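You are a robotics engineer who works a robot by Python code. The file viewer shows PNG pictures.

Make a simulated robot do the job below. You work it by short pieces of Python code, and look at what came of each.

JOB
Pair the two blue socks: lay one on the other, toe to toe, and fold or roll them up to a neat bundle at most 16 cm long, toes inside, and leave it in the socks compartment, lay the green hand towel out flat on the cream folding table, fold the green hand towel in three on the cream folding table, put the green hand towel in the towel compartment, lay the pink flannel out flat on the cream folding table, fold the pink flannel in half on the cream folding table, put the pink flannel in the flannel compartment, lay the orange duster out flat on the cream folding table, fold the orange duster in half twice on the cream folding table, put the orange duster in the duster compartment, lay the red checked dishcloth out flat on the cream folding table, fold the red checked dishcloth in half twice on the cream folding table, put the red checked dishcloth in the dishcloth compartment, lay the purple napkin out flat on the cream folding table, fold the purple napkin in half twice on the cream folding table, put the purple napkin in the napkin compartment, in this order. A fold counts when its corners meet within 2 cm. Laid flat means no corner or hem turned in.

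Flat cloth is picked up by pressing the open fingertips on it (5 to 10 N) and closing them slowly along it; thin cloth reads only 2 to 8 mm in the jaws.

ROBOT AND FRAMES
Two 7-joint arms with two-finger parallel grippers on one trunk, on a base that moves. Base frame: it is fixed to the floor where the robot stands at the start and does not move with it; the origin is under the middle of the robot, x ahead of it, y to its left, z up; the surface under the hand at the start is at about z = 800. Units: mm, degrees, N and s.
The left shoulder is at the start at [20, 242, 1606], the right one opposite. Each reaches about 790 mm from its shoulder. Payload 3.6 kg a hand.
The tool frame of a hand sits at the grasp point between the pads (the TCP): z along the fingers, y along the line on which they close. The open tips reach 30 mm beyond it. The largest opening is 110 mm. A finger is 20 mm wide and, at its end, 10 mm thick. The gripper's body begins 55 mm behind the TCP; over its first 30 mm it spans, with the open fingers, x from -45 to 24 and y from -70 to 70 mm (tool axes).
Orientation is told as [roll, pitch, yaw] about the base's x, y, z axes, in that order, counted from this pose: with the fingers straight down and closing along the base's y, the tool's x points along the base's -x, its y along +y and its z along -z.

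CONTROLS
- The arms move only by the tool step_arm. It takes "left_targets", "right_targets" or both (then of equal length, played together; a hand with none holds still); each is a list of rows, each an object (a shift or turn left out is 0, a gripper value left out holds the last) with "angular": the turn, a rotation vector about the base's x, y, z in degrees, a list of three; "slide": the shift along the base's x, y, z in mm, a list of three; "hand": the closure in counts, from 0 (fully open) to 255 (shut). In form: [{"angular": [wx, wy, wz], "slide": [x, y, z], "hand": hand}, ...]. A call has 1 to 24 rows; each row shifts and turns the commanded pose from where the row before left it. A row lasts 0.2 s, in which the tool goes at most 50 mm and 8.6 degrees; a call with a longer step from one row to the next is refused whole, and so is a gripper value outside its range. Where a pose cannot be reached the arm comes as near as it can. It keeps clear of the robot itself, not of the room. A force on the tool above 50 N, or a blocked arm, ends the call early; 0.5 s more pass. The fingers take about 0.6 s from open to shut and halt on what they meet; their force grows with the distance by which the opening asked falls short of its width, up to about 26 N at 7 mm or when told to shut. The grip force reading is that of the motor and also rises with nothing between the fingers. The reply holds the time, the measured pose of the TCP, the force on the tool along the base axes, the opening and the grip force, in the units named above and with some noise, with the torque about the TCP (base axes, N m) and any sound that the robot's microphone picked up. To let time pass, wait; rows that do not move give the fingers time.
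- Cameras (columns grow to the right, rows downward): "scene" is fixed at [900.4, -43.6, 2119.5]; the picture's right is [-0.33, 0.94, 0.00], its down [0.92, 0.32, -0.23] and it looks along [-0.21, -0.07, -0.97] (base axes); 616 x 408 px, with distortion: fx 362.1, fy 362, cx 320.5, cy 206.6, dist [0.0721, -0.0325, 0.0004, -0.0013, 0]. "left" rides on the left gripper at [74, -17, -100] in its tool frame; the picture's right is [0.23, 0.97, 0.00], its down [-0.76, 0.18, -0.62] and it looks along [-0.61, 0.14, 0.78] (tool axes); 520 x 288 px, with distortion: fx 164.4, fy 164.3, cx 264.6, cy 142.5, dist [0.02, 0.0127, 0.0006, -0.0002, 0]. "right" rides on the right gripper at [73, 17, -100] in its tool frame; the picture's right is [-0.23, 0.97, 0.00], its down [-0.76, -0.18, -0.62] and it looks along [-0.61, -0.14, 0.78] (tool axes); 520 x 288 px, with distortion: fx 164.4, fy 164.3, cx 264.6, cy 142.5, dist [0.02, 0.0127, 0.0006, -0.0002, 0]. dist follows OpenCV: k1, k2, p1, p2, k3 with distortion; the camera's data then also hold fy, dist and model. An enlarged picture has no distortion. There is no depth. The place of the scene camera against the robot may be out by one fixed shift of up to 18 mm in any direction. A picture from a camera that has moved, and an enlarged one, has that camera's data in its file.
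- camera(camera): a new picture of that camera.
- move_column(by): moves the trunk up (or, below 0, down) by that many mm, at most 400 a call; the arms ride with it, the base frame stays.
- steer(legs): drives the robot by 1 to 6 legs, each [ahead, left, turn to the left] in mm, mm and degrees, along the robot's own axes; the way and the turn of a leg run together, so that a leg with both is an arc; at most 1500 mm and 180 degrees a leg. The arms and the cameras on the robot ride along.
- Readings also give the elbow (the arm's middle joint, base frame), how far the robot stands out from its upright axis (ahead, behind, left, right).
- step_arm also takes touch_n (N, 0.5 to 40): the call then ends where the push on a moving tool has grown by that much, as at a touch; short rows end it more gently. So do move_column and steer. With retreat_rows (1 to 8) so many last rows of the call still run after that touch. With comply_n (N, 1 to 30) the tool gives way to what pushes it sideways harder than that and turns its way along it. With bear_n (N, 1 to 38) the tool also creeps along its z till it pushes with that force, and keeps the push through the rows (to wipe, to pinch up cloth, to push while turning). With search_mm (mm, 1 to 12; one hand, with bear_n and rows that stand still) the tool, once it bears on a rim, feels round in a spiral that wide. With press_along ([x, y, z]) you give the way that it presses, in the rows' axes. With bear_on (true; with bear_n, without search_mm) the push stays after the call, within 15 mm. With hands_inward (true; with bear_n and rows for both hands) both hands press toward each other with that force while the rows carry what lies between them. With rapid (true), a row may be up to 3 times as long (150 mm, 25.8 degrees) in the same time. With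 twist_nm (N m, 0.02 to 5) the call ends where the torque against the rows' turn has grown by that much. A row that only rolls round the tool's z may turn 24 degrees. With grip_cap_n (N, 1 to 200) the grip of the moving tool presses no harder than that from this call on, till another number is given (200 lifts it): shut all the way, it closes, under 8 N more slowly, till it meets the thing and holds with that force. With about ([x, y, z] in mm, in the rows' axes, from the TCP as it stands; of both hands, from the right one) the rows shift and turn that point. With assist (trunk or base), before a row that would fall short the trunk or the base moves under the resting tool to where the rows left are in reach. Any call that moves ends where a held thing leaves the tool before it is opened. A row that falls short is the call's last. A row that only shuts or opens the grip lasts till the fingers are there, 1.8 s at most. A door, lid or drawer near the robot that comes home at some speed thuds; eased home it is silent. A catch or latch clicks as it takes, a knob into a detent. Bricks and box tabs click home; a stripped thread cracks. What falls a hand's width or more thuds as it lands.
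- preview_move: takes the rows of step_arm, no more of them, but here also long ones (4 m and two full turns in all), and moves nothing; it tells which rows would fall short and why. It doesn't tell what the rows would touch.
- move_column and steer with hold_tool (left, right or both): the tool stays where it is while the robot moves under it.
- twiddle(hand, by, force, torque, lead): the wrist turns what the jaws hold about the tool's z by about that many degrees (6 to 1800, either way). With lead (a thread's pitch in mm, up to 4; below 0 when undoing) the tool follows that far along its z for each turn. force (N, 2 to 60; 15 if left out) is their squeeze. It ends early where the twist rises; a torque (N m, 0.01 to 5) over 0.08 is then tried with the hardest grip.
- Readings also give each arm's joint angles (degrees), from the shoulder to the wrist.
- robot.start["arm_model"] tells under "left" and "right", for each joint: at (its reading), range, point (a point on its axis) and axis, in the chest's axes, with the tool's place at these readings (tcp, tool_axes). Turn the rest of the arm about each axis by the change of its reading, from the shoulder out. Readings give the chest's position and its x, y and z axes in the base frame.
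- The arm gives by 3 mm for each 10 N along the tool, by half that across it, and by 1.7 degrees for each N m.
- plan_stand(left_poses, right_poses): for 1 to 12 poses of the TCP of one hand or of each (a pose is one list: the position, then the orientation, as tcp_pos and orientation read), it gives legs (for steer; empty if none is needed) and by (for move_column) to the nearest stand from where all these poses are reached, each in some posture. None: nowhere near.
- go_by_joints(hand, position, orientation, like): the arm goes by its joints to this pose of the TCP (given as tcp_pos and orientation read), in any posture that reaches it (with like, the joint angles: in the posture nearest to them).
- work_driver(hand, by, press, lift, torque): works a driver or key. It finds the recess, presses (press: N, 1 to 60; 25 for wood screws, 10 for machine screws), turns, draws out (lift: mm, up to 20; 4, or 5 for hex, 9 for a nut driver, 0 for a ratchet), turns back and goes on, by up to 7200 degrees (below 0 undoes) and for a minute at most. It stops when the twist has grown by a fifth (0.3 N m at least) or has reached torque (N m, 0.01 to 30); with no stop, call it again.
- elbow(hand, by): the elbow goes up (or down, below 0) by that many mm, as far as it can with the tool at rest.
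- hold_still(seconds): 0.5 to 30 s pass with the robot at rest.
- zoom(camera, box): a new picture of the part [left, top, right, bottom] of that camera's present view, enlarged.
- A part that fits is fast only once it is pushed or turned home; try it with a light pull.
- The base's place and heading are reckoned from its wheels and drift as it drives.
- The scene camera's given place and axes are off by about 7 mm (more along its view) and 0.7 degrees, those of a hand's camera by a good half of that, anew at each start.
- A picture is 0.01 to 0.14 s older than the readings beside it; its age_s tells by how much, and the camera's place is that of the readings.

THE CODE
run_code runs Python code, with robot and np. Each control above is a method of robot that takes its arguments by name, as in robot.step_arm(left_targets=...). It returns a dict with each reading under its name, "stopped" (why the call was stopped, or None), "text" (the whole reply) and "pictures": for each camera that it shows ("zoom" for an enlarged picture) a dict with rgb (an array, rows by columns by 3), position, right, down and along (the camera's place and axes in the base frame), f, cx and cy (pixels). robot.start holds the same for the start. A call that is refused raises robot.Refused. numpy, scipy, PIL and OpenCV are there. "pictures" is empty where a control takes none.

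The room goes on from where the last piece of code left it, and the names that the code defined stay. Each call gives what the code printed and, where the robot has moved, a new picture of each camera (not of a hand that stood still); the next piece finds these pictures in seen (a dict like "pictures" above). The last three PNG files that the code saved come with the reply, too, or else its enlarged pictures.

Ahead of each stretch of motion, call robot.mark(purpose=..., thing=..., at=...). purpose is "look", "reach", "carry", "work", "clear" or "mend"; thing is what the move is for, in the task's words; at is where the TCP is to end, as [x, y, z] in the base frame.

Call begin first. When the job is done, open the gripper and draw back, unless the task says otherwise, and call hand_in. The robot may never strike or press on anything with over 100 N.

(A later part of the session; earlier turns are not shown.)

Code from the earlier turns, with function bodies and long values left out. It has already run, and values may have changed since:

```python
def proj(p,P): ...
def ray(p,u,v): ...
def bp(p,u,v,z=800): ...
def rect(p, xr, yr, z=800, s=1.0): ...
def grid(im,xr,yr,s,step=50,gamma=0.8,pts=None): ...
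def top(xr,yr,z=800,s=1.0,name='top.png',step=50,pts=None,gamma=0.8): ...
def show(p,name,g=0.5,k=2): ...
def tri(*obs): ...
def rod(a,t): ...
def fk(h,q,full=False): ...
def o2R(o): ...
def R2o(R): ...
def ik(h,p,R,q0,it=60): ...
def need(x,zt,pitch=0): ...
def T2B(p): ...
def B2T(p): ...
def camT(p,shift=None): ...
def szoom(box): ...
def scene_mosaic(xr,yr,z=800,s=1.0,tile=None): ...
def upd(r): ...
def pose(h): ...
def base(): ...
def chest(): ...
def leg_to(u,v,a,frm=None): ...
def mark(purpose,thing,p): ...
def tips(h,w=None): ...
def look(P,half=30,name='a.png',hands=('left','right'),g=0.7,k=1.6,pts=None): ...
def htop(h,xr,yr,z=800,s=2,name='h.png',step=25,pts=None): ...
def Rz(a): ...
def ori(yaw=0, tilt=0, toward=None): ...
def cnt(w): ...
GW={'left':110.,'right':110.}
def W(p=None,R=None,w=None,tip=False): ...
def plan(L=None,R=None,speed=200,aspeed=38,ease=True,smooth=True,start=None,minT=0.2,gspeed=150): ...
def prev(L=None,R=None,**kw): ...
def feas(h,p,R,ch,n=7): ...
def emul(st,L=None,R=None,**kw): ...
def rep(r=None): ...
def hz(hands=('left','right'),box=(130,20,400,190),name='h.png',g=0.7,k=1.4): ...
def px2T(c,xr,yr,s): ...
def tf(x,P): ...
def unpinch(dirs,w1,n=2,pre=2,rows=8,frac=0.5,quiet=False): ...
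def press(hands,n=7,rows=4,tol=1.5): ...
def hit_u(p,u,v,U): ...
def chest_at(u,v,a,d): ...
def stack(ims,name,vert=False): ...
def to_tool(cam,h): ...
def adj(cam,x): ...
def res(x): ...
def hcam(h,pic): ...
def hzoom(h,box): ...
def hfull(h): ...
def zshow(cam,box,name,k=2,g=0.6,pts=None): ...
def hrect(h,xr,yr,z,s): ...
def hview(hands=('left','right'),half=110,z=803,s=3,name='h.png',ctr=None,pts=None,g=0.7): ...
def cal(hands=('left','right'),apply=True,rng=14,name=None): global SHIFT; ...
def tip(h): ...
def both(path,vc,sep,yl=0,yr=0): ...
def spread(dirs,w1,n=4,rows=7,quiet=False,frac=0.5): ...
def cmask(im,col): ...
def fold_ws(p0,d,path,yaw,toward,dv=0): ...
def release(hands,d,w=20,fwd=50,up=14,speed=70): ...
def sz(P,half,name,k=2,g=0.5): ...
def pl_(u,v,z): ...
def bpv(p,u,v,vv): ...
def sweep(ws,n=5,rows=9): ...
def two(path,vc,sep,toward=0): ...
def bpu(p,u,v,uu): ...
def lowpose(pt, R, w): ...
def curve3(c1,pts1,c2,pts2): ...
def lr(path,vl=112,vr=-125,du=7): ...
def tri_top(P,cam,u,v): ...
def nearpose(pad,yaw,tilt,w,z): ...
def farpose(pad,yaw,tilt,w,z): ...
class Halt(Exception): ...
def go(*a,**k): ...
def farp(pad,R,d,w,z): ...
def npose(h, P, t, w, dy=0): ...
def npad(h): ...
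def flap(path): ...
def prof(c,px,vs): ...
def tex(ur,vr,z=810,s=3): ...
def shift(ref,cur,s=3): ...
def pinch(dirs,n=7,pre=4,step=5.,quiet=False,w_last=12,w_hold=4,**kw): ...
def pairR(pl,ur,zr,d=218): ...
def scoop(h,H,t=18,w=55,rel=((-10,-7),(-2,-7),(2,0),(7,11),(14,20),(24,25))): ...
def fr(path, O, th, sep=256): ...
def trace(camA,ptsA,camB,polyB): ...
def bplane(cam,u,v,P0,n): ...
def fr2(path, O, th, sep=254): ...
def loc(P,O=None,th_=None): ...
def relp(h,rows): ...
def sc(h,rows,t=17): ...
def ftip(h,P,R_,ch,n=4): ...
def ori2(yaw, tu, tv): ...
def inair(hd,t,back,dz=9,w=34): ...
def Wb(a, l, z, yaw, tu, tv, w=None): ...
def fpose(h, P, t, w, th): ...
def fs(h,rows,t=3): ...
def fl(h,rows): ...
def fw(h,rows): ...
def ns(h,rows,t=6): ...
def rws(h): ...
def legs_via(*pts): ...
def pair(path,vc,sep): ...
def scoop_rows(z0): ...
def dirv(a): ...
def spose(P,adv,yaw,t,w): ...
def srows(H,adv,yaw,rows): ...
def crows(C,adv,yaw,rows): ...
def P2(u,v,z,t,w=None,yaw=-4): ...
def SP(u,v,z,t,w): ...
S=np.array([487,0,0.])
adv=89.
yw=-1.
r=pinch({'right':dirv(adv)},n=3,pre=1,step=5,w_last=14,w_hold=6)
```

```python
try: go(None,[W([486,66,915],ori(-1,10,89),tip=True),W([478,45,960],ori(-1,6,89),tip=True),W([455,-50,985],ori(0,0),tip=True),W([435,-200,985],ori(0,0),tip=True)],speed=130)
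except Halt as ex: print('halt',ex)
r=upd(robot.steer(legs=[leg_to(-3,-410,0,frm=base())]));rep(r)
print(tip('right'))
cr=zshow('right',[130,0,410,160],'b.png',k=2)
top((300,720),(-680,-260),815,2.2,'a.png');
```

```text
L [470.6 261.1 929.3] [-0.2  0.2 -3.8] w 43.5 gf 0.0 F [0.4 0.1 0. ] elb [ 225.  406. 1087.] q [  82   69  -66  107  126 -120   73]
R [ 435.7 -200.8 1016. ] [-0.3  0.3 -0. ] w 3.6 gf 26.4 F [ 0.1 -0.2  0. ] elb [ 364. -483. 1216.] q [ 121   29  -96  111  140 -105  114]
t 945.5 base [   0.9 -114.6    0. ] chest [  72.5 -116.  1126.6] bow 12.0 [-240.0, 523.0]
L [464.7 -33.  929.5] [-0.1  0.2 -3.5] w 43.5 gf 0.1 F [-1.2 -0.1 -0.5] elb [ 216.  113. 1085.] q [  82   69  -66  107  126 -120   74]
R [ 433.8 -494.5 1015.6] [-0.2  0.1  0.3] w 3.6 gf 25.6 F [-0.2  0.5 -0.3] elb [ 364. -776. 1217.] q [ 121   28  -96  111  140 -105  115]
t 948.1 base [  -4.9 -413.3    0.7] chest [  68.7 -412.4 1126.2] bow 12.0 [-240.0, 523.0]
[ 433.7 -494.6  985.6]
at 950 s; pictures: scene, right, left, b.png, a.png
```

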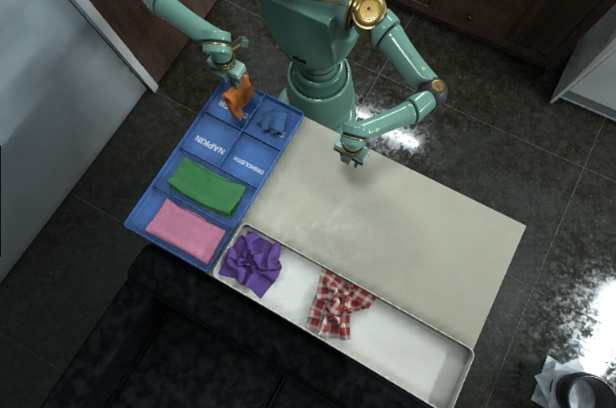

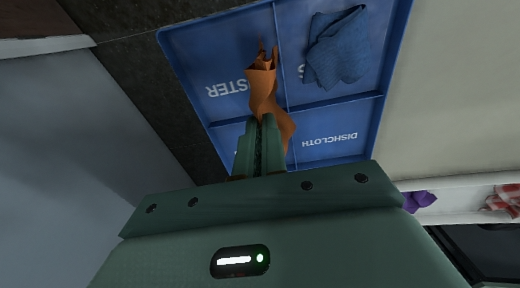

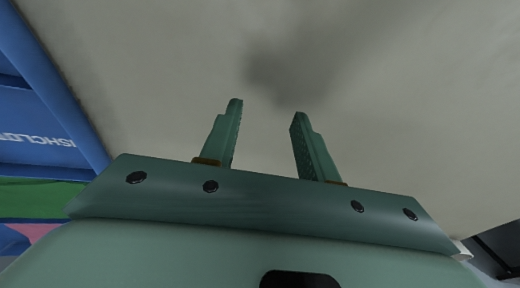

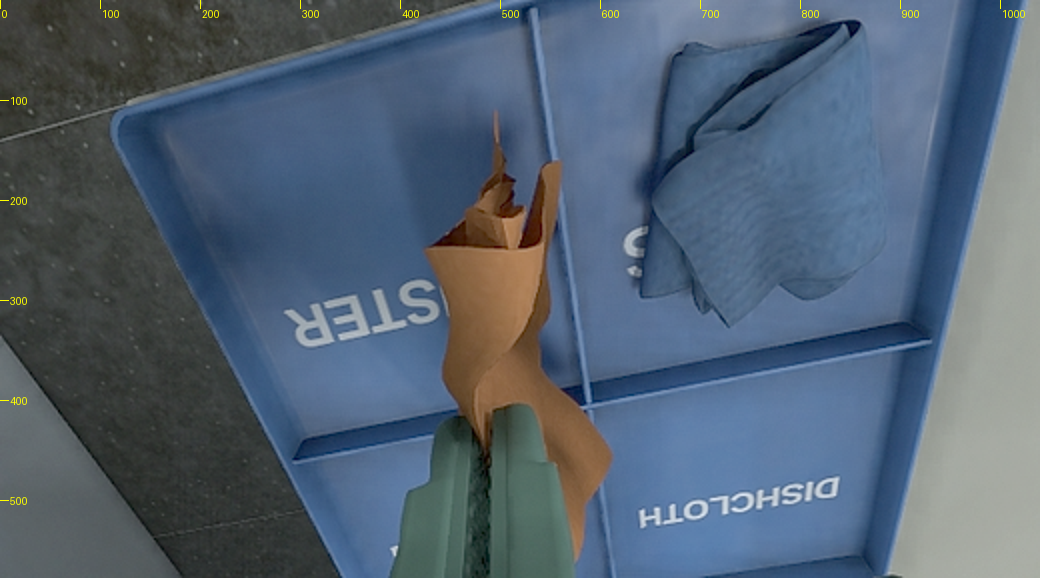

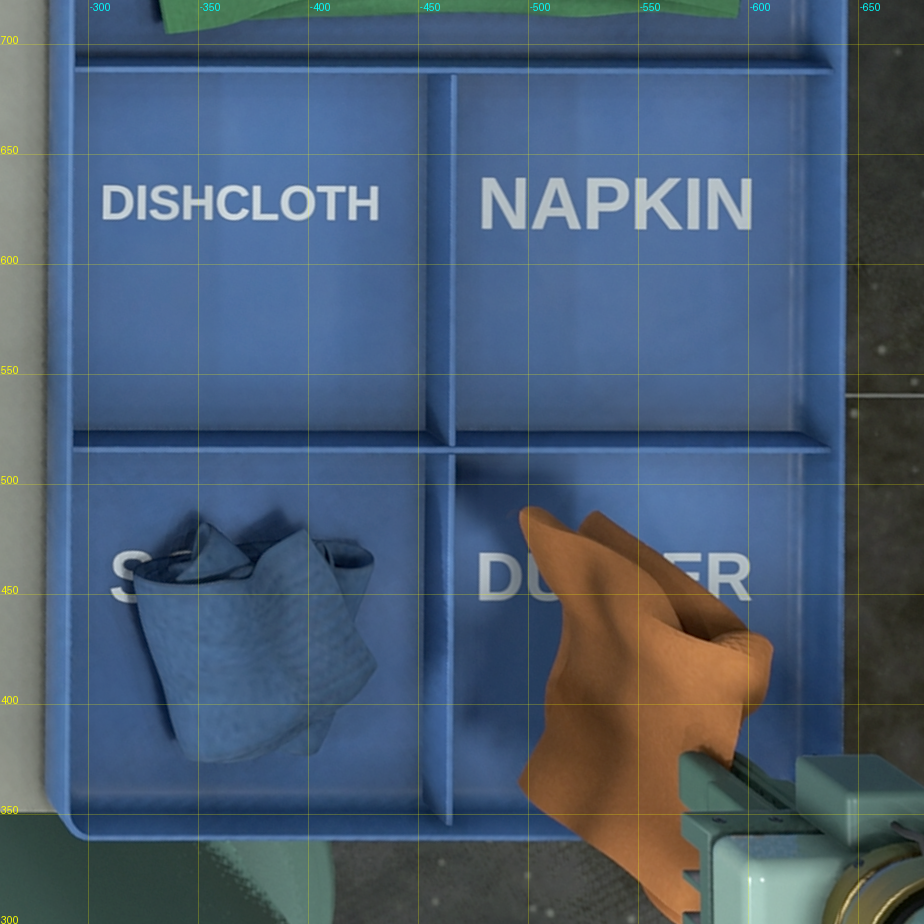

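```python
for p in [(588,407),(534,8),(120,118),(293,461)]: print(p,bp(cr,*p,830).round(0))
print(tri_top((364,-495,815),cr,552,162), tri_top((489,-498,815),cr,611,458))
sz([434,-495,930],30,'a.png');
cr2=zshow('right',[215,20,335,160],'b.png',k=2)
```

```text
(588, 407) [ 517. -466.  830.]
(534, 8) [ 350. -463.  830.]
(120, 118) [ 346. -632.  830.]
(293, 461) [ 514. -635.  830.]
(array([ 391.8, -466.2,  880.6]), 0.8) (array([ 512.4, -462.7,  889.8]), 1.6)
at 950 s; pictures: a.png, b.png
```

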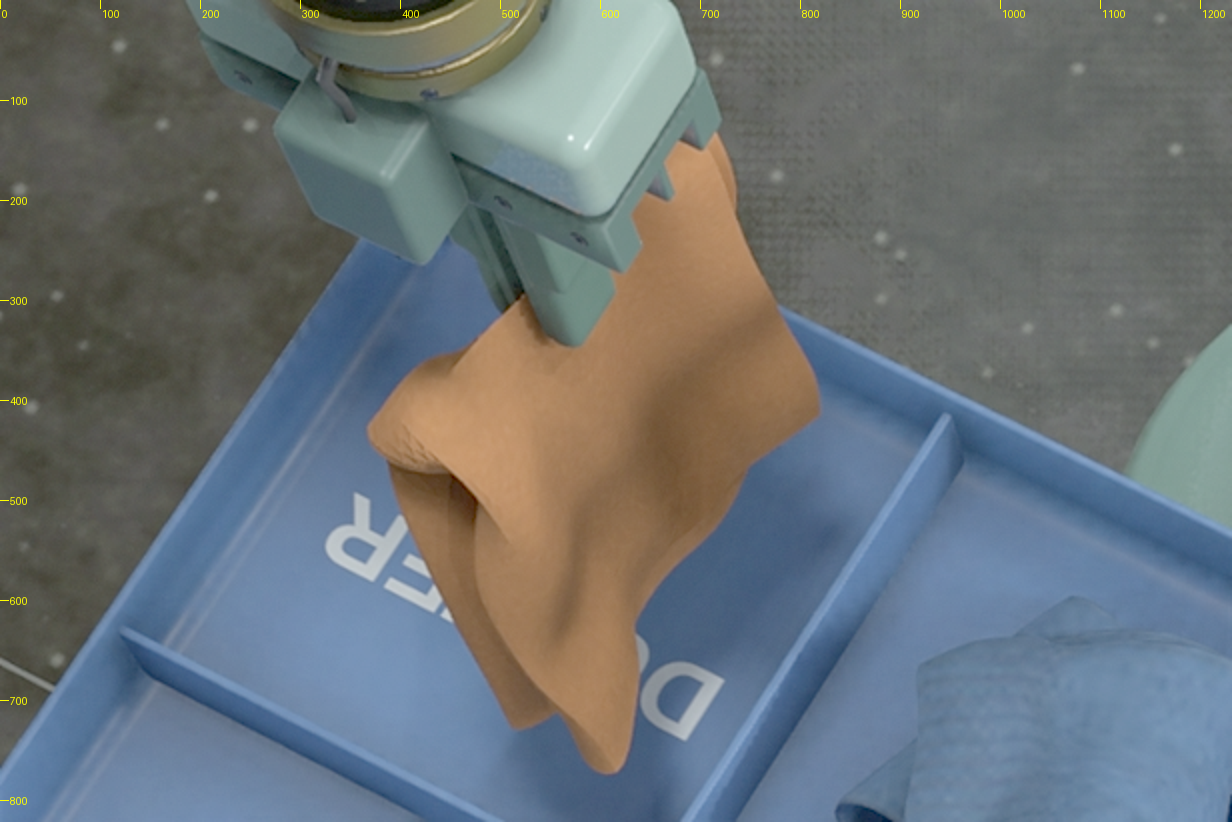

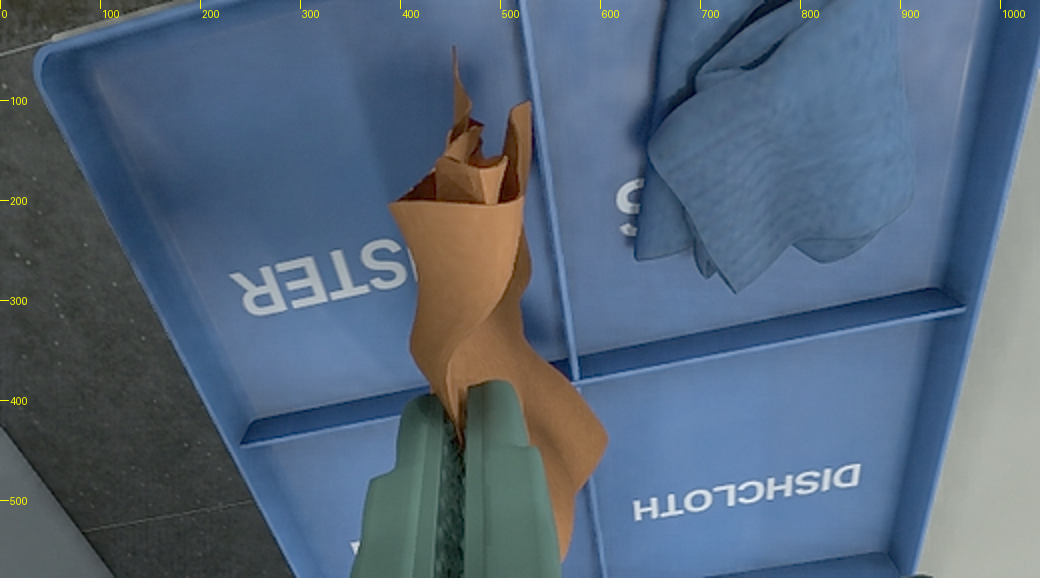

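```python
mark('carry','orange duster',[423,-592,843])
def Q(v,z,t=0,u=423): return W([u,v,z],ori(0,t,90),tip=True)
try: go(None,[Q(-497,940),Q(-503,920),Q(-521,900,3),Q(-546,868,6),Q(-571,838,8),Q(-588,818,8)],speed=70)
except Halt as ex: print('halt',ex)
cr=zshow('right',[150,0,430,160],'b.png',k=2)
sz([432,-549,815],26,'a.png');
```

```text
L [464.1 -31.  931.3] [-0.1  0.2 -3.5] w 43.5 gf 0.0 F [-0.1 -0.2  0.6] elb [ 216.  115. 1087.] q [  82   69  -66  107  126 -120   74]
R [ 422.7 -591.1  848.2] [ 7.8 -0.1 -0.1] w 3.6 gf 25.8 F [ 0.1 -0.3  2.3] elb [ 308. -876. 1093.] q [ 95  51 -99 122 106 -86  96]
t 953.2 base [  -4.9 -412.9    0.7] chest [  68.4 -410.6 1125.6] bow 12.0 [-240.0, 523.0]
at 953 s; pictures: scene, right, b.png, a.png
```

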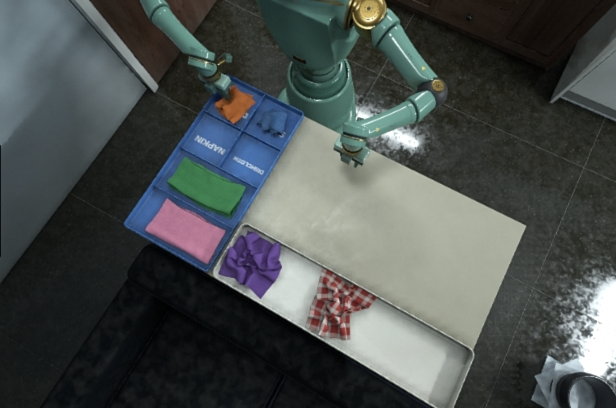

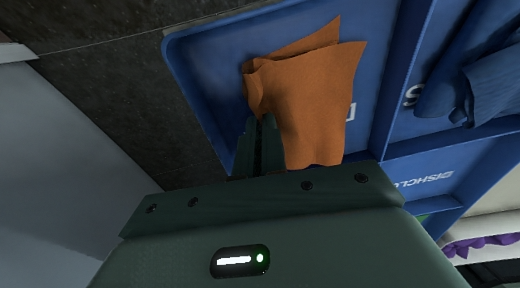

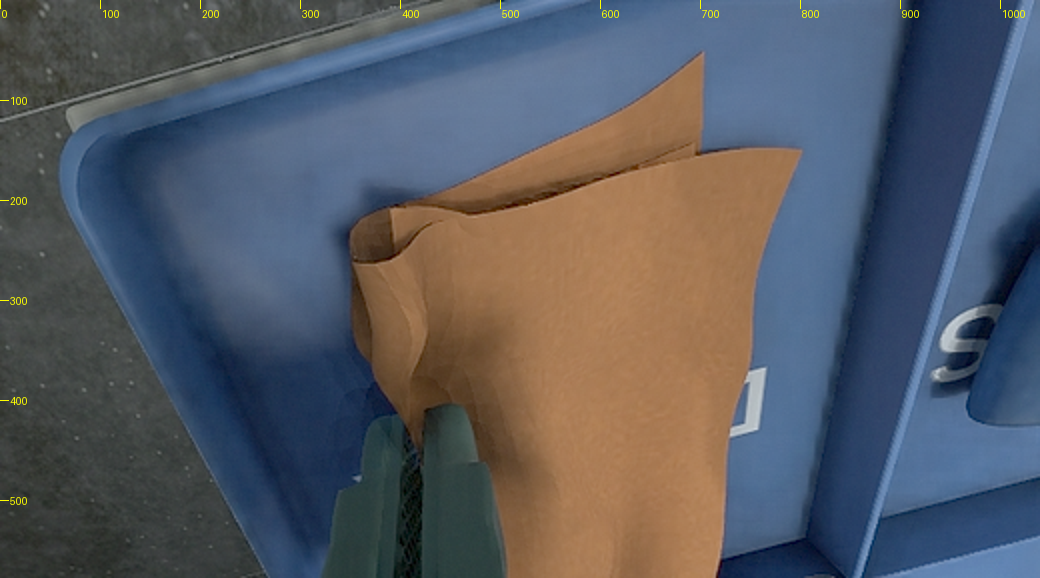

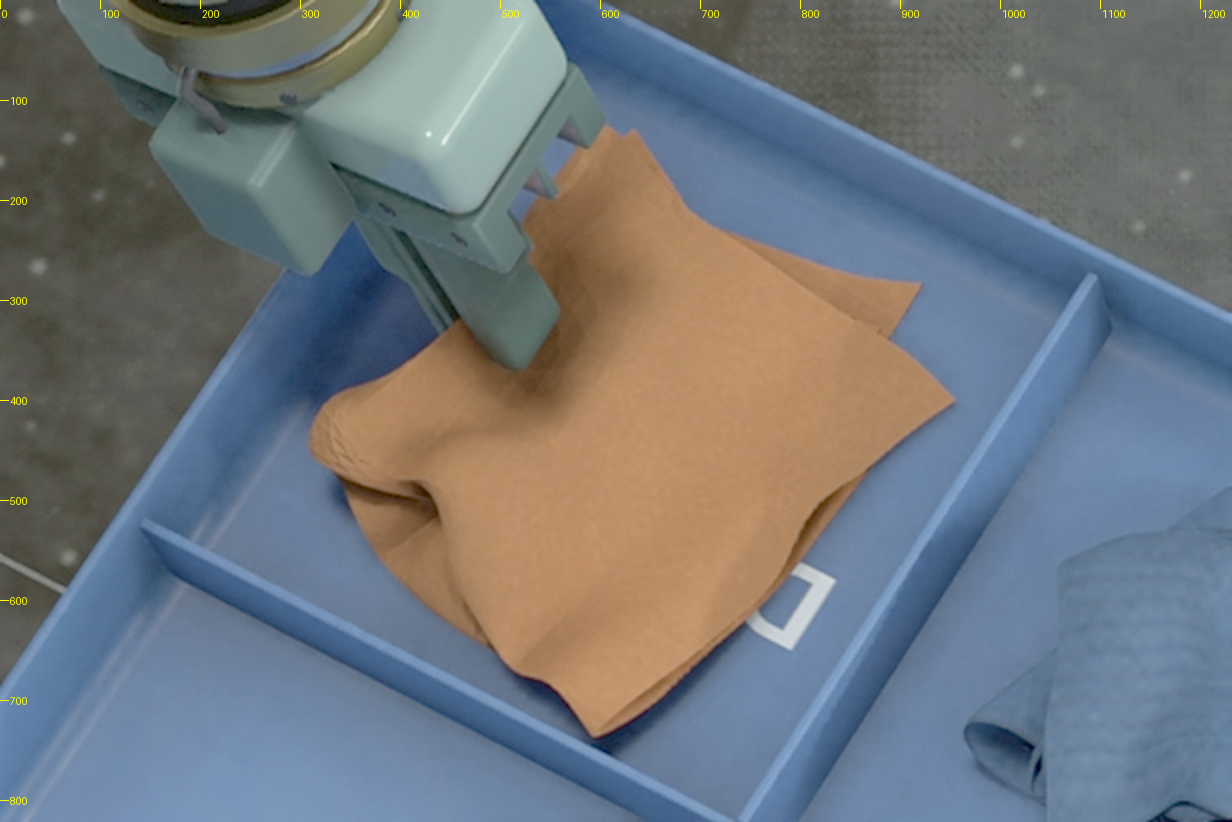

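```python
cs=sz([432,-549,815],26,None)
for nm,a,b in (('L1',(704,53),(921,283)),('L2',(694,143),(880,335)),('L4',(801,150),(955,400))):
    print(nm,bp(cr,*a,806).round(0),bp(cs,*b,806).round(0),tri((cr,*a),(cs,*b)))
print(bp(cs,595,737,810),bp(cs,310,440,818),bp(cs,608,127,815),bp(cs,632,131,812),tip('right'))
top((330,540),(-650,-440),808,4.5,'a.png')
cr2=zshow('right',[280,0,400,110],'b.png',k=2)
```

```text
L1 [ 359. -513.  806.] [ 364. -505.  806.] (array([ 360.1, -508.7,  797.4]), array([0.1, 0.1]))
L2 [ 375. -515.  806.] [ 381. -507.  806.] (array([ 377.2, -510.4,  797.1]), array([0.4, 0.4]))
L4 [ 383. -489.  806.] [ 388. -481.  806.] (array([ 384.6, -484.2,  798.1]), array([0.1, 0.1]))
[ 510.  -510.5  810. ] [ 477.8 -610.8  818. ] [ 367.6 -592.4  815. ] [ 364.4 -588.1  812. ] [ 422.8 -587.   818.5]
at 953 s; pictures: a.png, b.png
```

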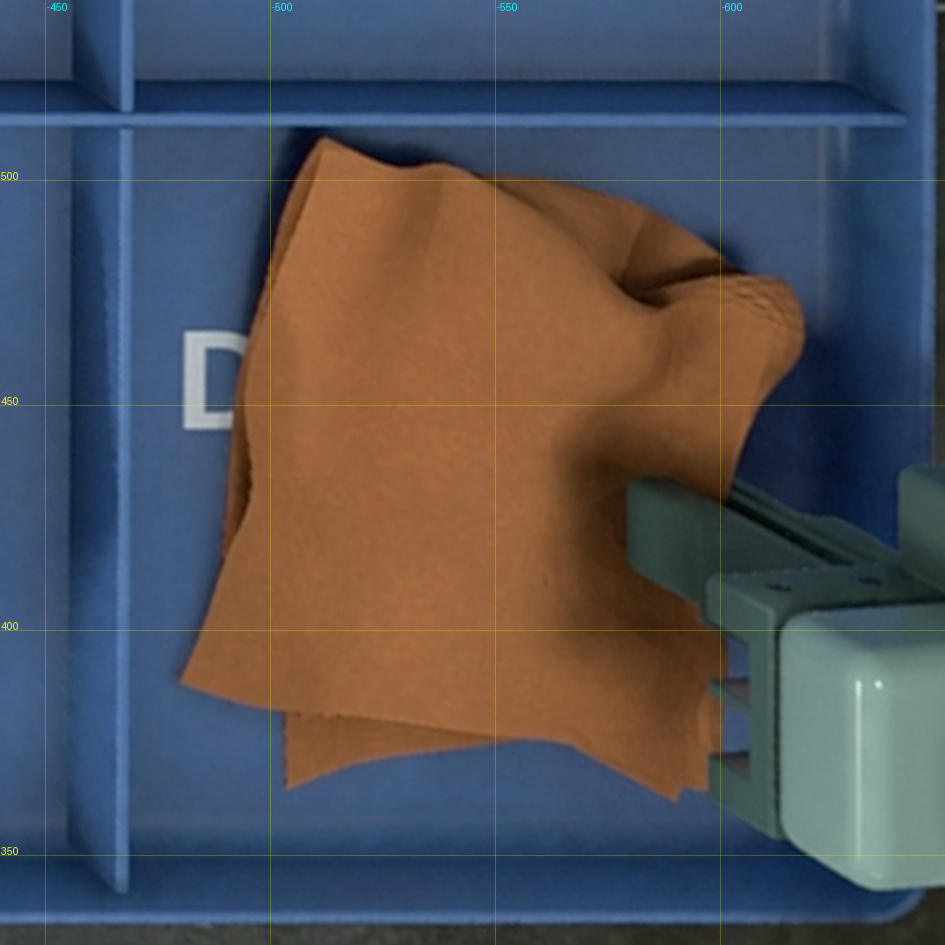

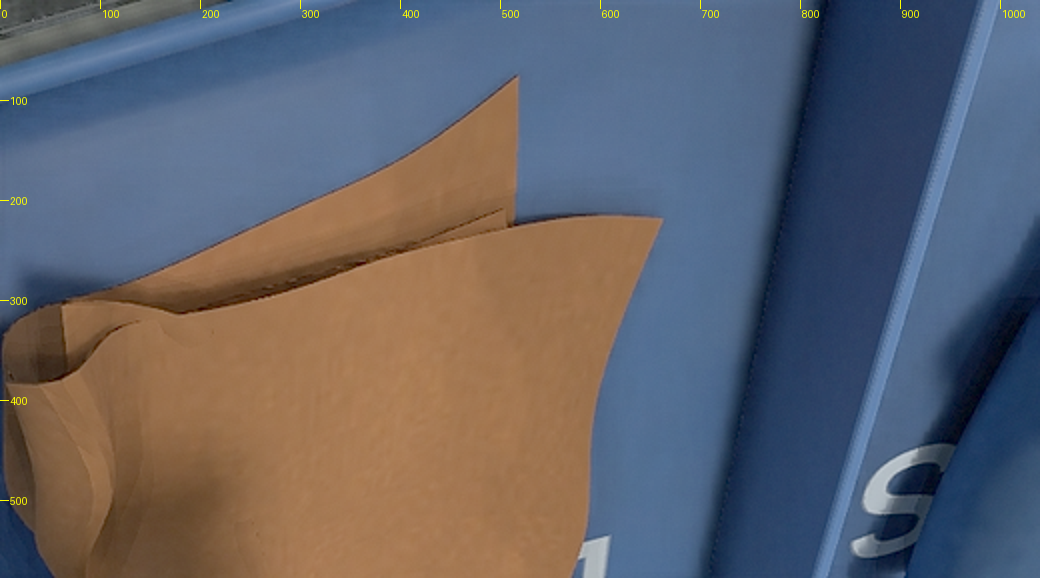

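```python
mark('mend','orange duster',[410,-606,853])
try: go(None,[W([417,-594,824],ori(3,6,90),tip=True),W([410,-604,824],ori(6,4,90),tip=True)],speed=30)
except Halt as ex: print('halt',ex)
top((330,540),(-650,-440),808,4.5,'a.png')
cr=zshow('right',[170,0,430,150],'b.png',k=2)
```

```text
L [464.3 -31.1 931.3] [-0.1  0.2 -3.5] w 43.5 gf 0.0 F [-0.1  0.2  0.1] elb [ 216.  115. 1087.] q [  82   69  -66  107  126 -120   74]
R [ 411.8 -606.3  853.1] [ 4.  -0.3  5.9] w 3.6 gf 26.1 F [0.6 0.1 0.9] elb [ 302. -883. 1099.] q [  97   53 -100  124  108  -91   94]
t 955.1 base [  -4.9 -412.9    0.7] chest [  68.5 -410.6 1125.6] bow 12.0 [-240.0, 523.0]
at 955 s; pictures: scene, right, a.png, b.png
```

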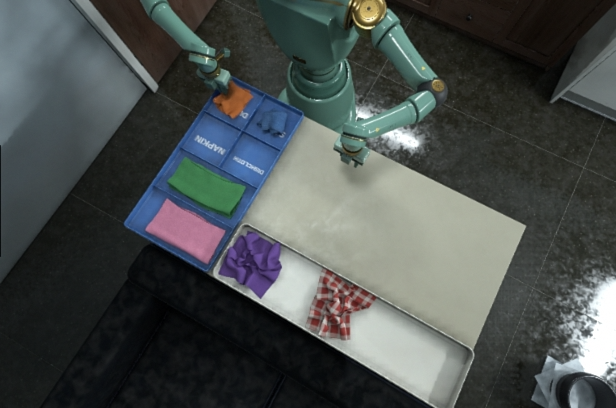

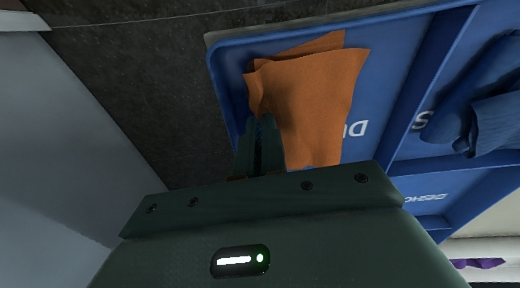

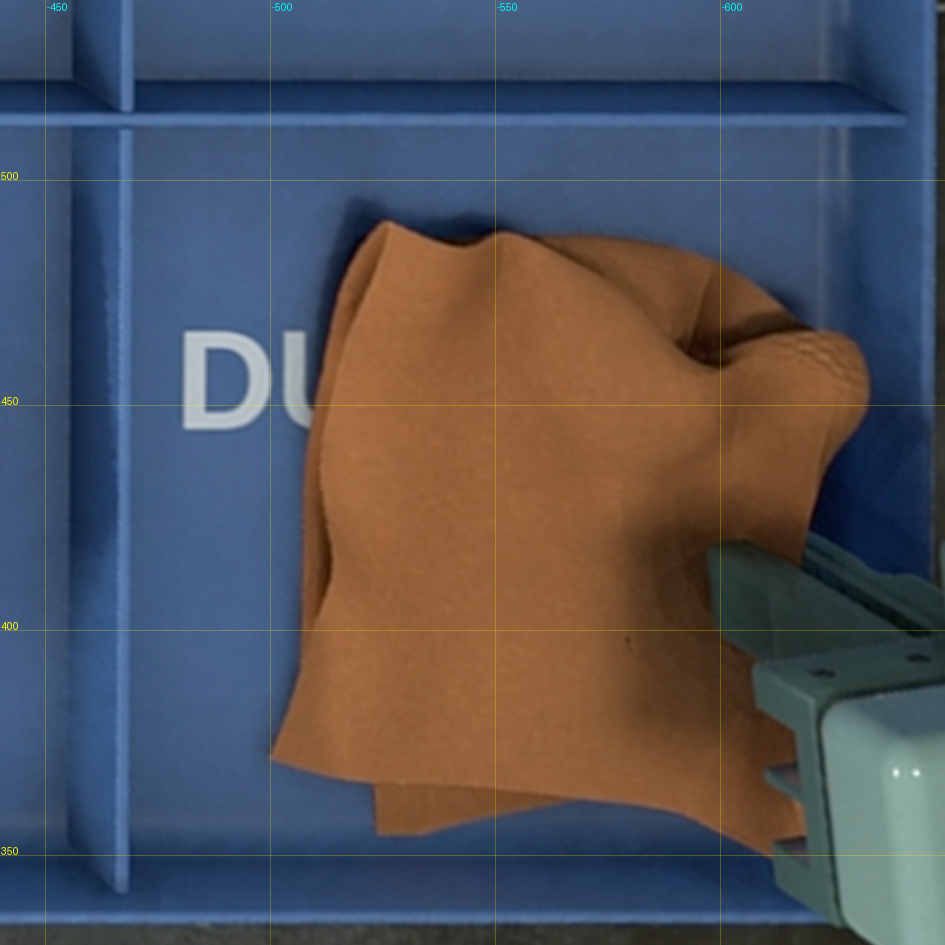

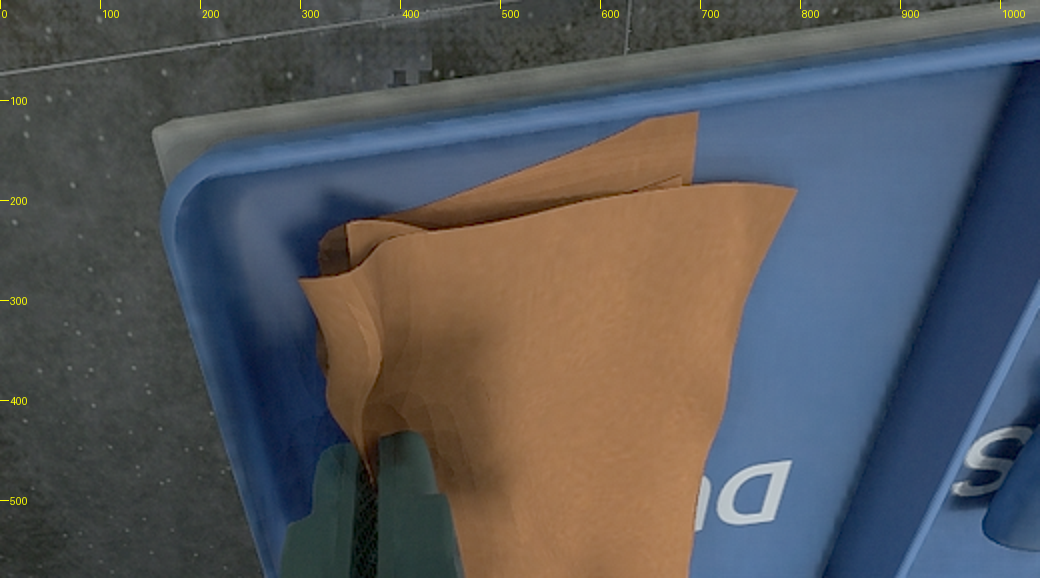

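```python
try: go(None,[W([420,-585,850],ori(2,4,90),tip=True),Q(-548,892,2),Q(-515,928,0)],speed=70)
except Halt as ex: print('halt',ex)
upd(robot.hold_still(seconds=0.6))
cr=zshow('right',[190,0,390,150],'b.png',k=2)
cs=sz([425,-510,860],28,'a.png');
```

```text
L [464.1 -30.9 931.4] [-0.1  0.2 -3.5] w 43.5 gf 0.2 F [-0.2  0.2  0. ] elb [ 214.  112. 1086.] q [  82   69  -66  107  126 -120   74]
R [ 422.  -516.7  958.4] [ 0.2 -0.2  0. ] w 3.6 gf 26.2 F [-1.  -0.2  0. ] elb [ 364. -798. 1178.] q [ 114   34  -98  118  129 -101  115]
t 957.9 base [  -4.9 -412.9    0.7] chest [  70.  -411.4 1125.1] bow 12.0 [-240.0, 523.0]
at 959 s; pictures: scene, right, b.png, a.png
```

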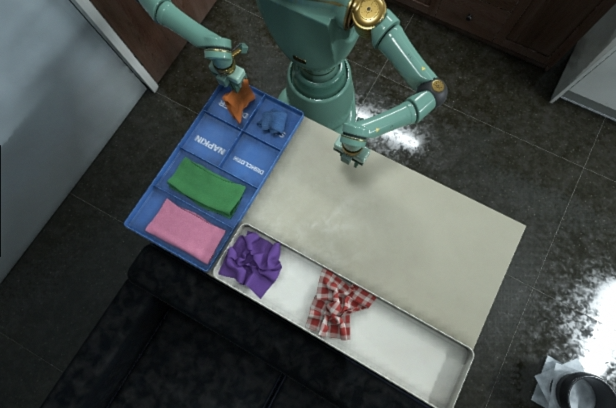

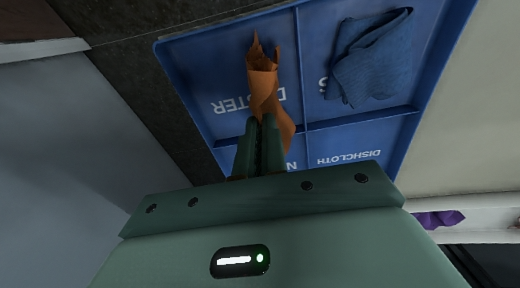

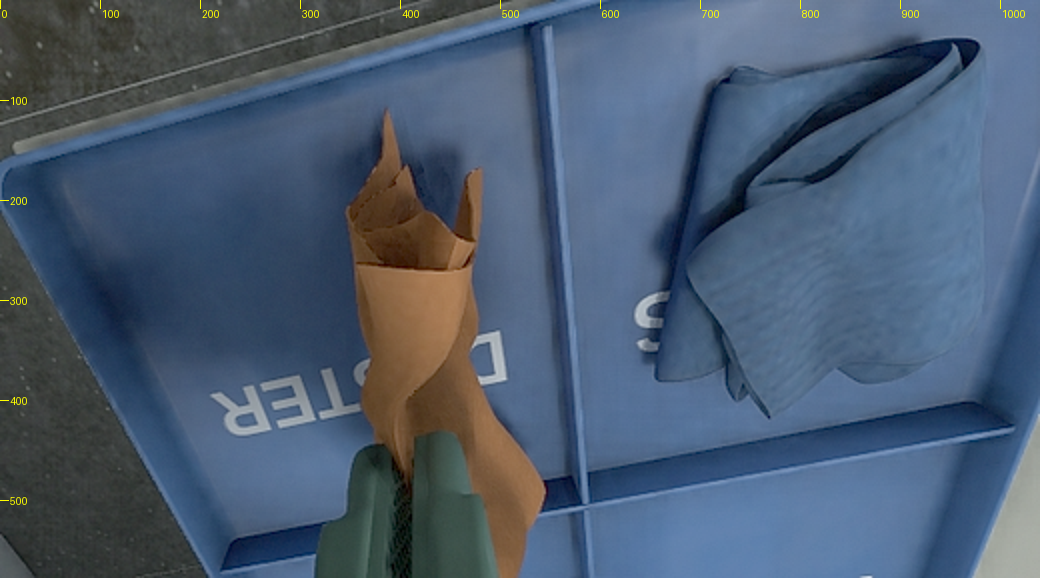

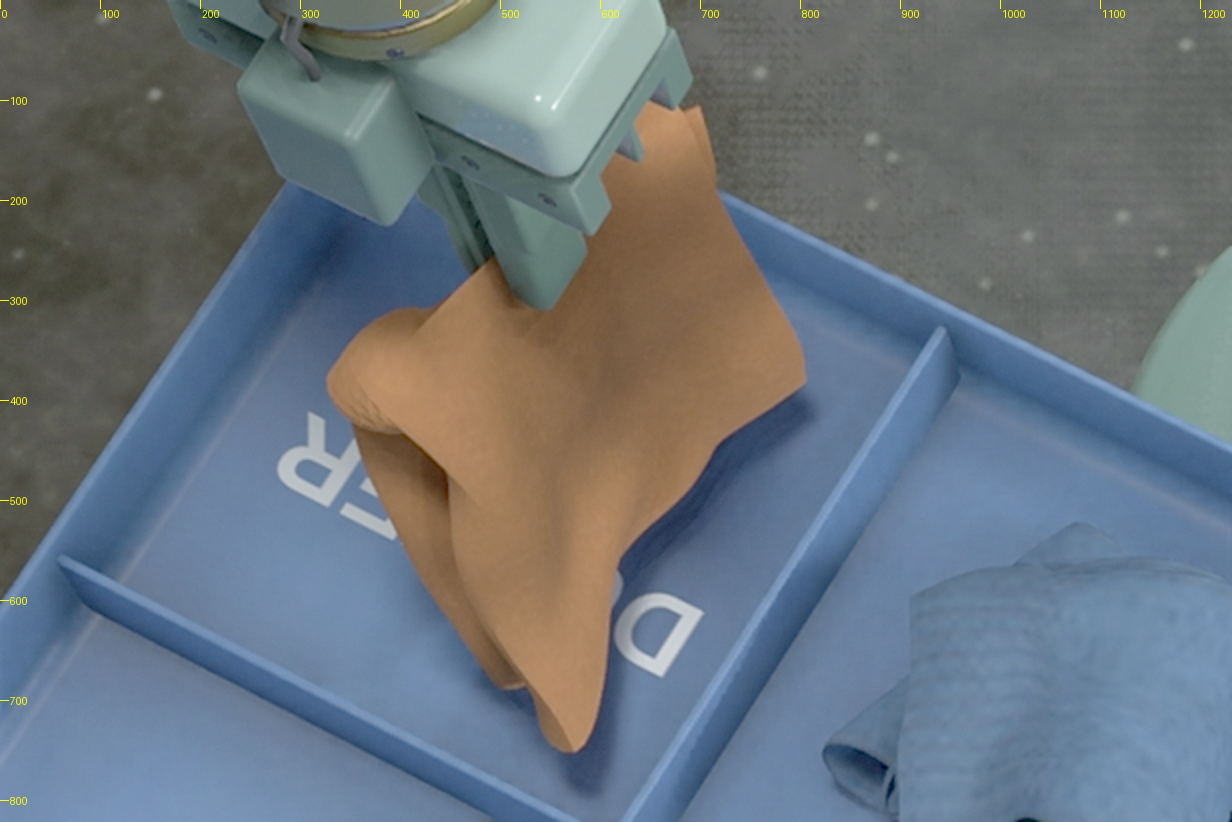

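```python
print(tri((cr,482,170),(cs,806,382)),[bp(cr,387,109,z).round(0) for z in (808,818)],[bp(cr,407,166,z).round(0) for z in (808,818)])
try: go(None,[Q(-522,930,42)],speed=70,aspeed=35)
except Halt as ex: print('halt',ex)
upd(robot.hold_still(seconds=0.5))
cr=zshow('right',[150,0,350,150],'b.png',k=2)
cs=sz([425,-510,860],28,'a.png');
```

```text
(array([ 379. , -486.2,  820.3]), array([0.6, 0.6])) [array([ 357., -513.,  808.]), array([ 357., -512.,  818.])] [array([ 374., -510.,  808.]), array([ 373., -510.,  818.])]
L [464.2 -31.2 931.5] [-0.1  0.2 -3.5] w 43.5 gf 0.1 F [-0.1 -0.7  0.5] elb [ 214.  112. 1086.] q [  82   69  -66  107  126 -120   74]
R [ 422.  -541.2  951.8] [41.9  0.1  0.2] w 3.3 gf 26.0 F [-0.1 -0.2 -0.1] elb [ 265. -912. 1084.] q [ 88  61 -79 124 123 -66  74]
t 960.5 base [  -4.9 -412.9    0.7] chest [  70.  -411.8 1125.1] bow 12.0 [-240.0, 523.0]
at 962 s; pictures: scene, right, b.png, a.png
```

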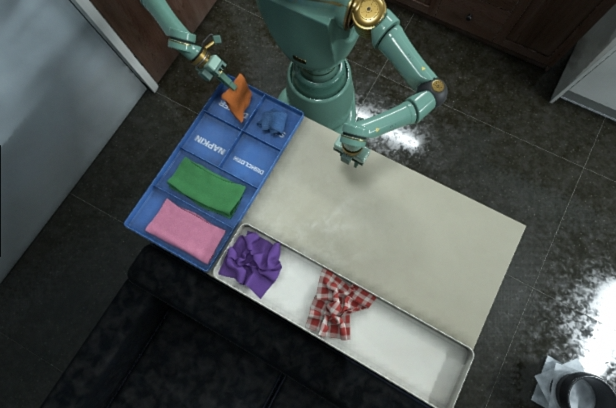

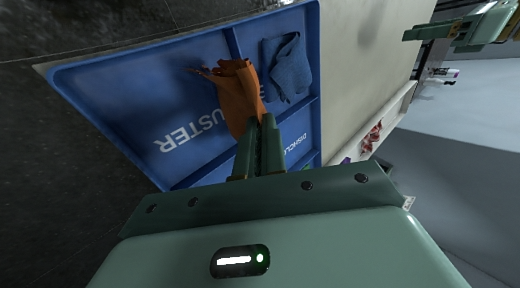

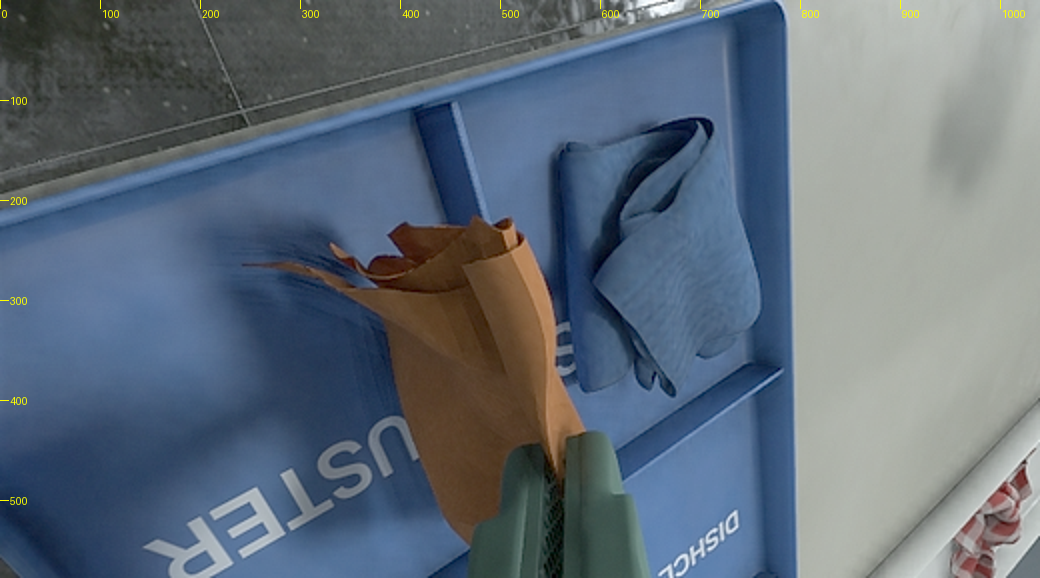

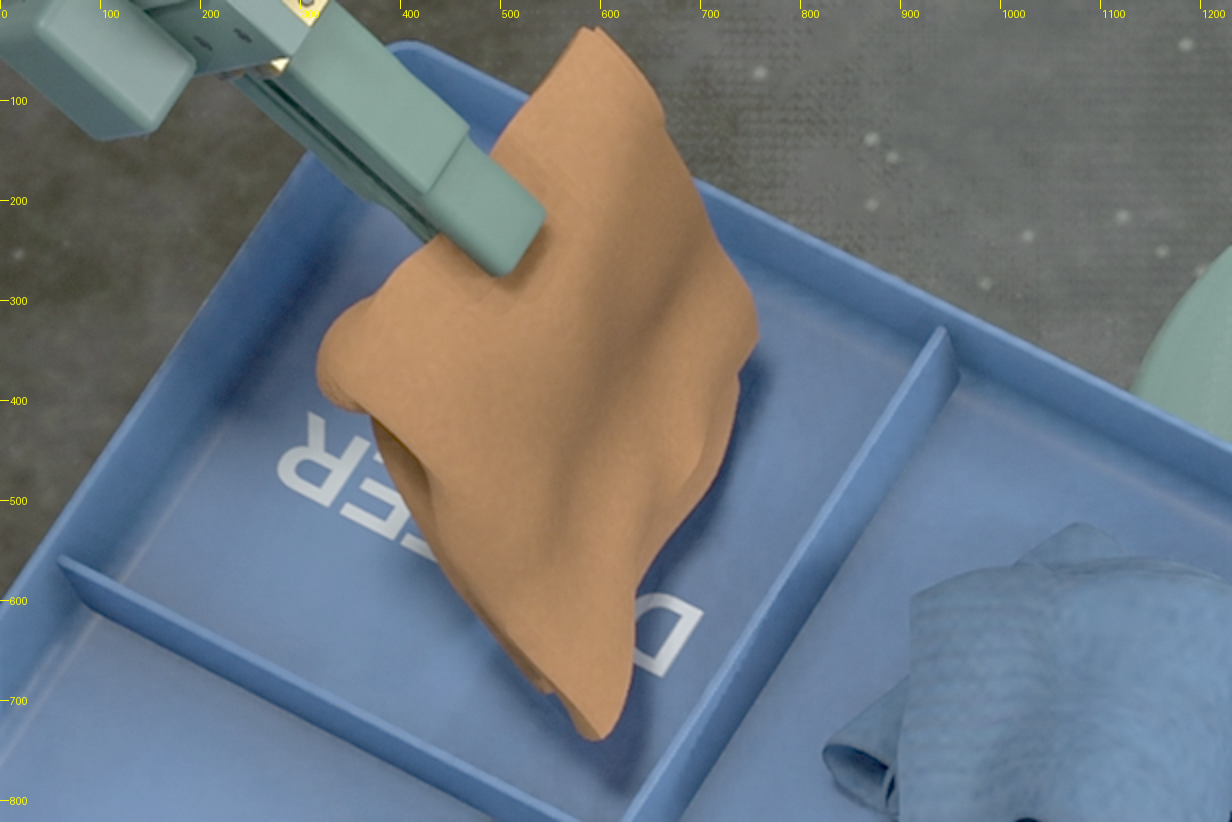

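```python
try: go(None,[Q(-510,930,5,428),Q(-490,927,0,432),Q(-474,925,0,432),Q(-473,915,0,432)],speed=45,aspeed=35)
except Halt as ex: print('halt',ex)
cr=zshow('right',[190,0,390,150],'b.png',k=2)
cs=sz([425,-490,860],28,'a.png');print(tip('right'))
```

```text
L [464.5 -31.  931.2] [-0.1  0.2 -3.5] w 43.5 gf 0.1 F [-0.1  1.   0.9] elb [ 214.  112. 1086.] q [  82   69  -66  107  126 -120   74]
R [ 434.6 -471.9  944.4] [ 0.3 -0.2 -0. ] w 3.3 gf 26.4 F [-0.7  0.3 -0.4] elb [ 383. -756. 1167.] q [112  25 -99 112 127 -99 116]
t 964.5 base [  -4.9 -412.9    0.7] chest [  70.4 -411.5 1125. ] bow 12.0 [-240.0, 523.0]
[ 434.7 -471.7  914.4]
at 965 s; pictures: scene, right, b.png, a.png
```

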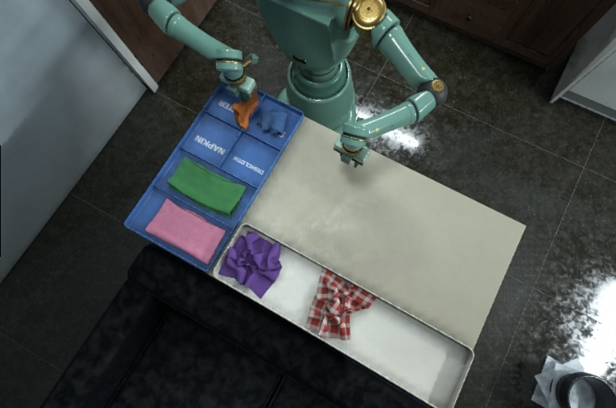

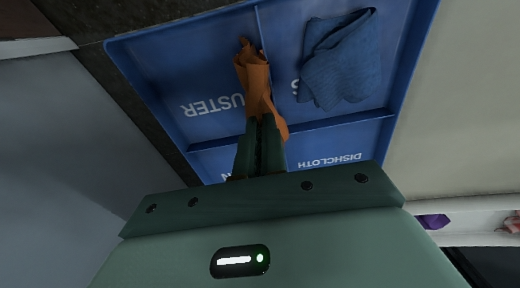

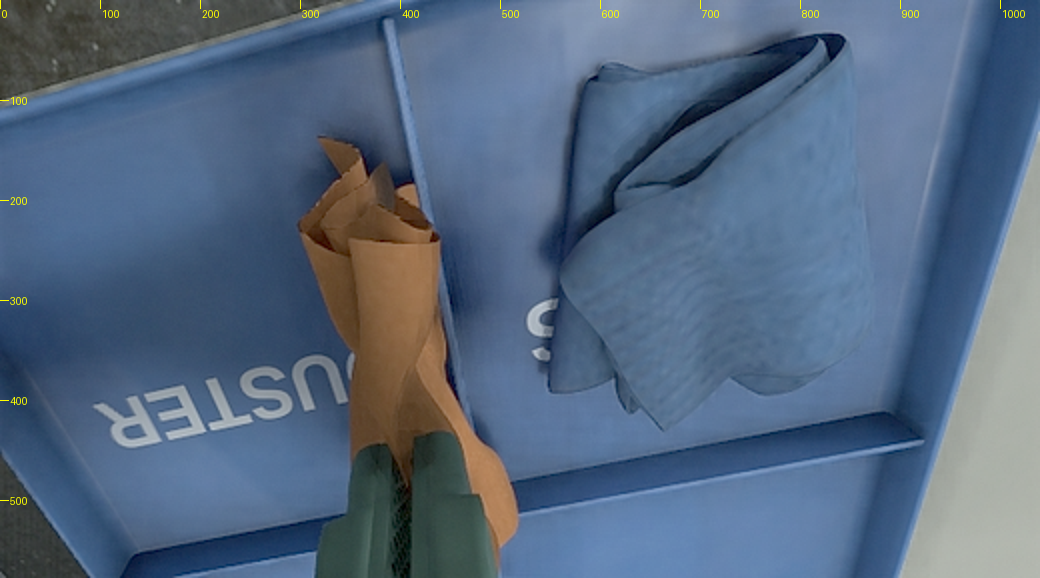

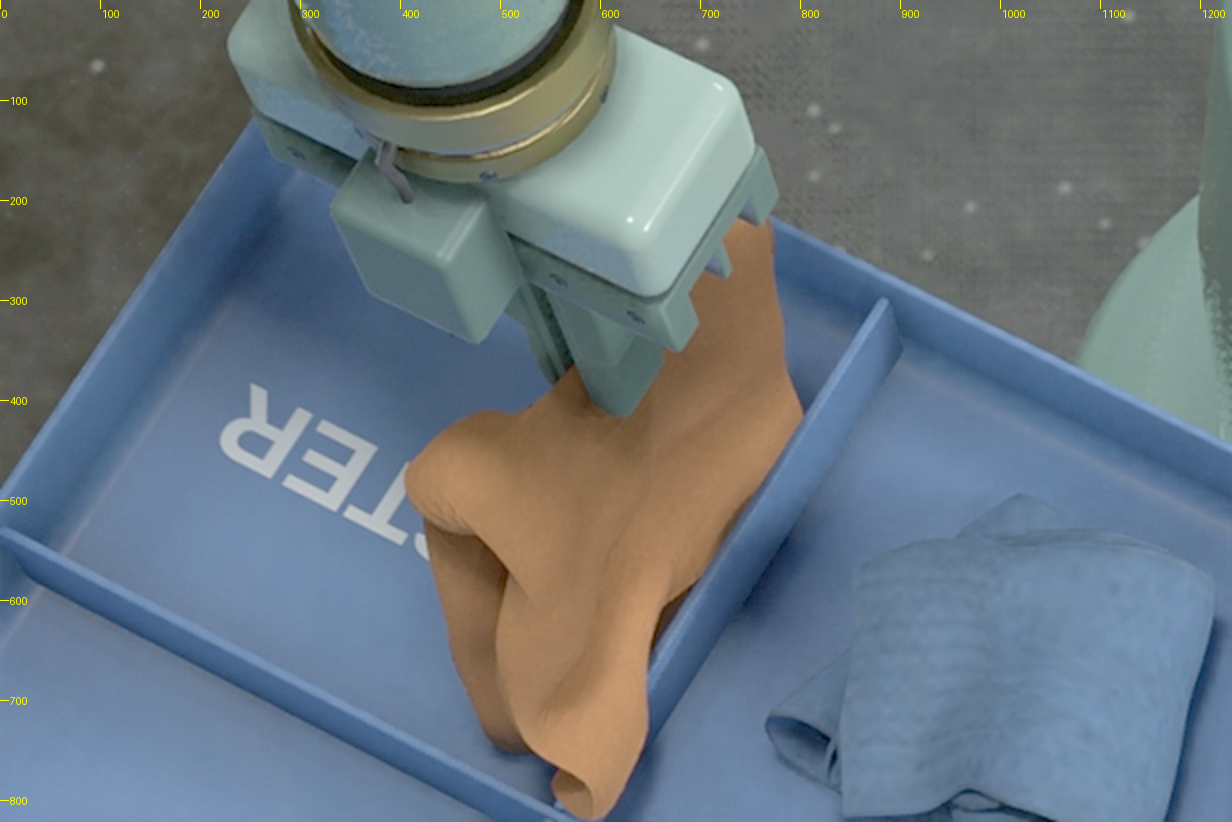

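```python
try: go(None,[Q(-490,913,0,424),Q(-508,908,0,416)],speed=35)
except Halt as ex: print('halt',ex)
cr=zshow('right',[190,0,390,150],'b.png',k=2)
cs=sz([425,-490,860],28,'a.png');print(tip('right'))
```

```text
L [464.3 -31.2 931.3] [-0.1  0.2 -3.5] w 43.5 gf 0.0 F [-0.5 -0.2 -0.2] elb [ 214.  112. 1086.] q [  82   69  -66  107  126 -120   74]
R [ 414.7 -510.8  939.1] [0.2 0.2 0. ] w 3.3 gf 25.8 F [-0.7  0.1  1.1] elb [ 368. -794. 1168.] q [ 112   32 -100  119  126  -98  116]
t 966.6 base [  -4.9 -412.9    0.7] chest [  70.2 -411.7 1125.1] bow 12.0 [-240.0, 523.0]
[ 414.6 -510.7  909.1]
at 967 s; pictures: scene, right, b.png, a.png
```

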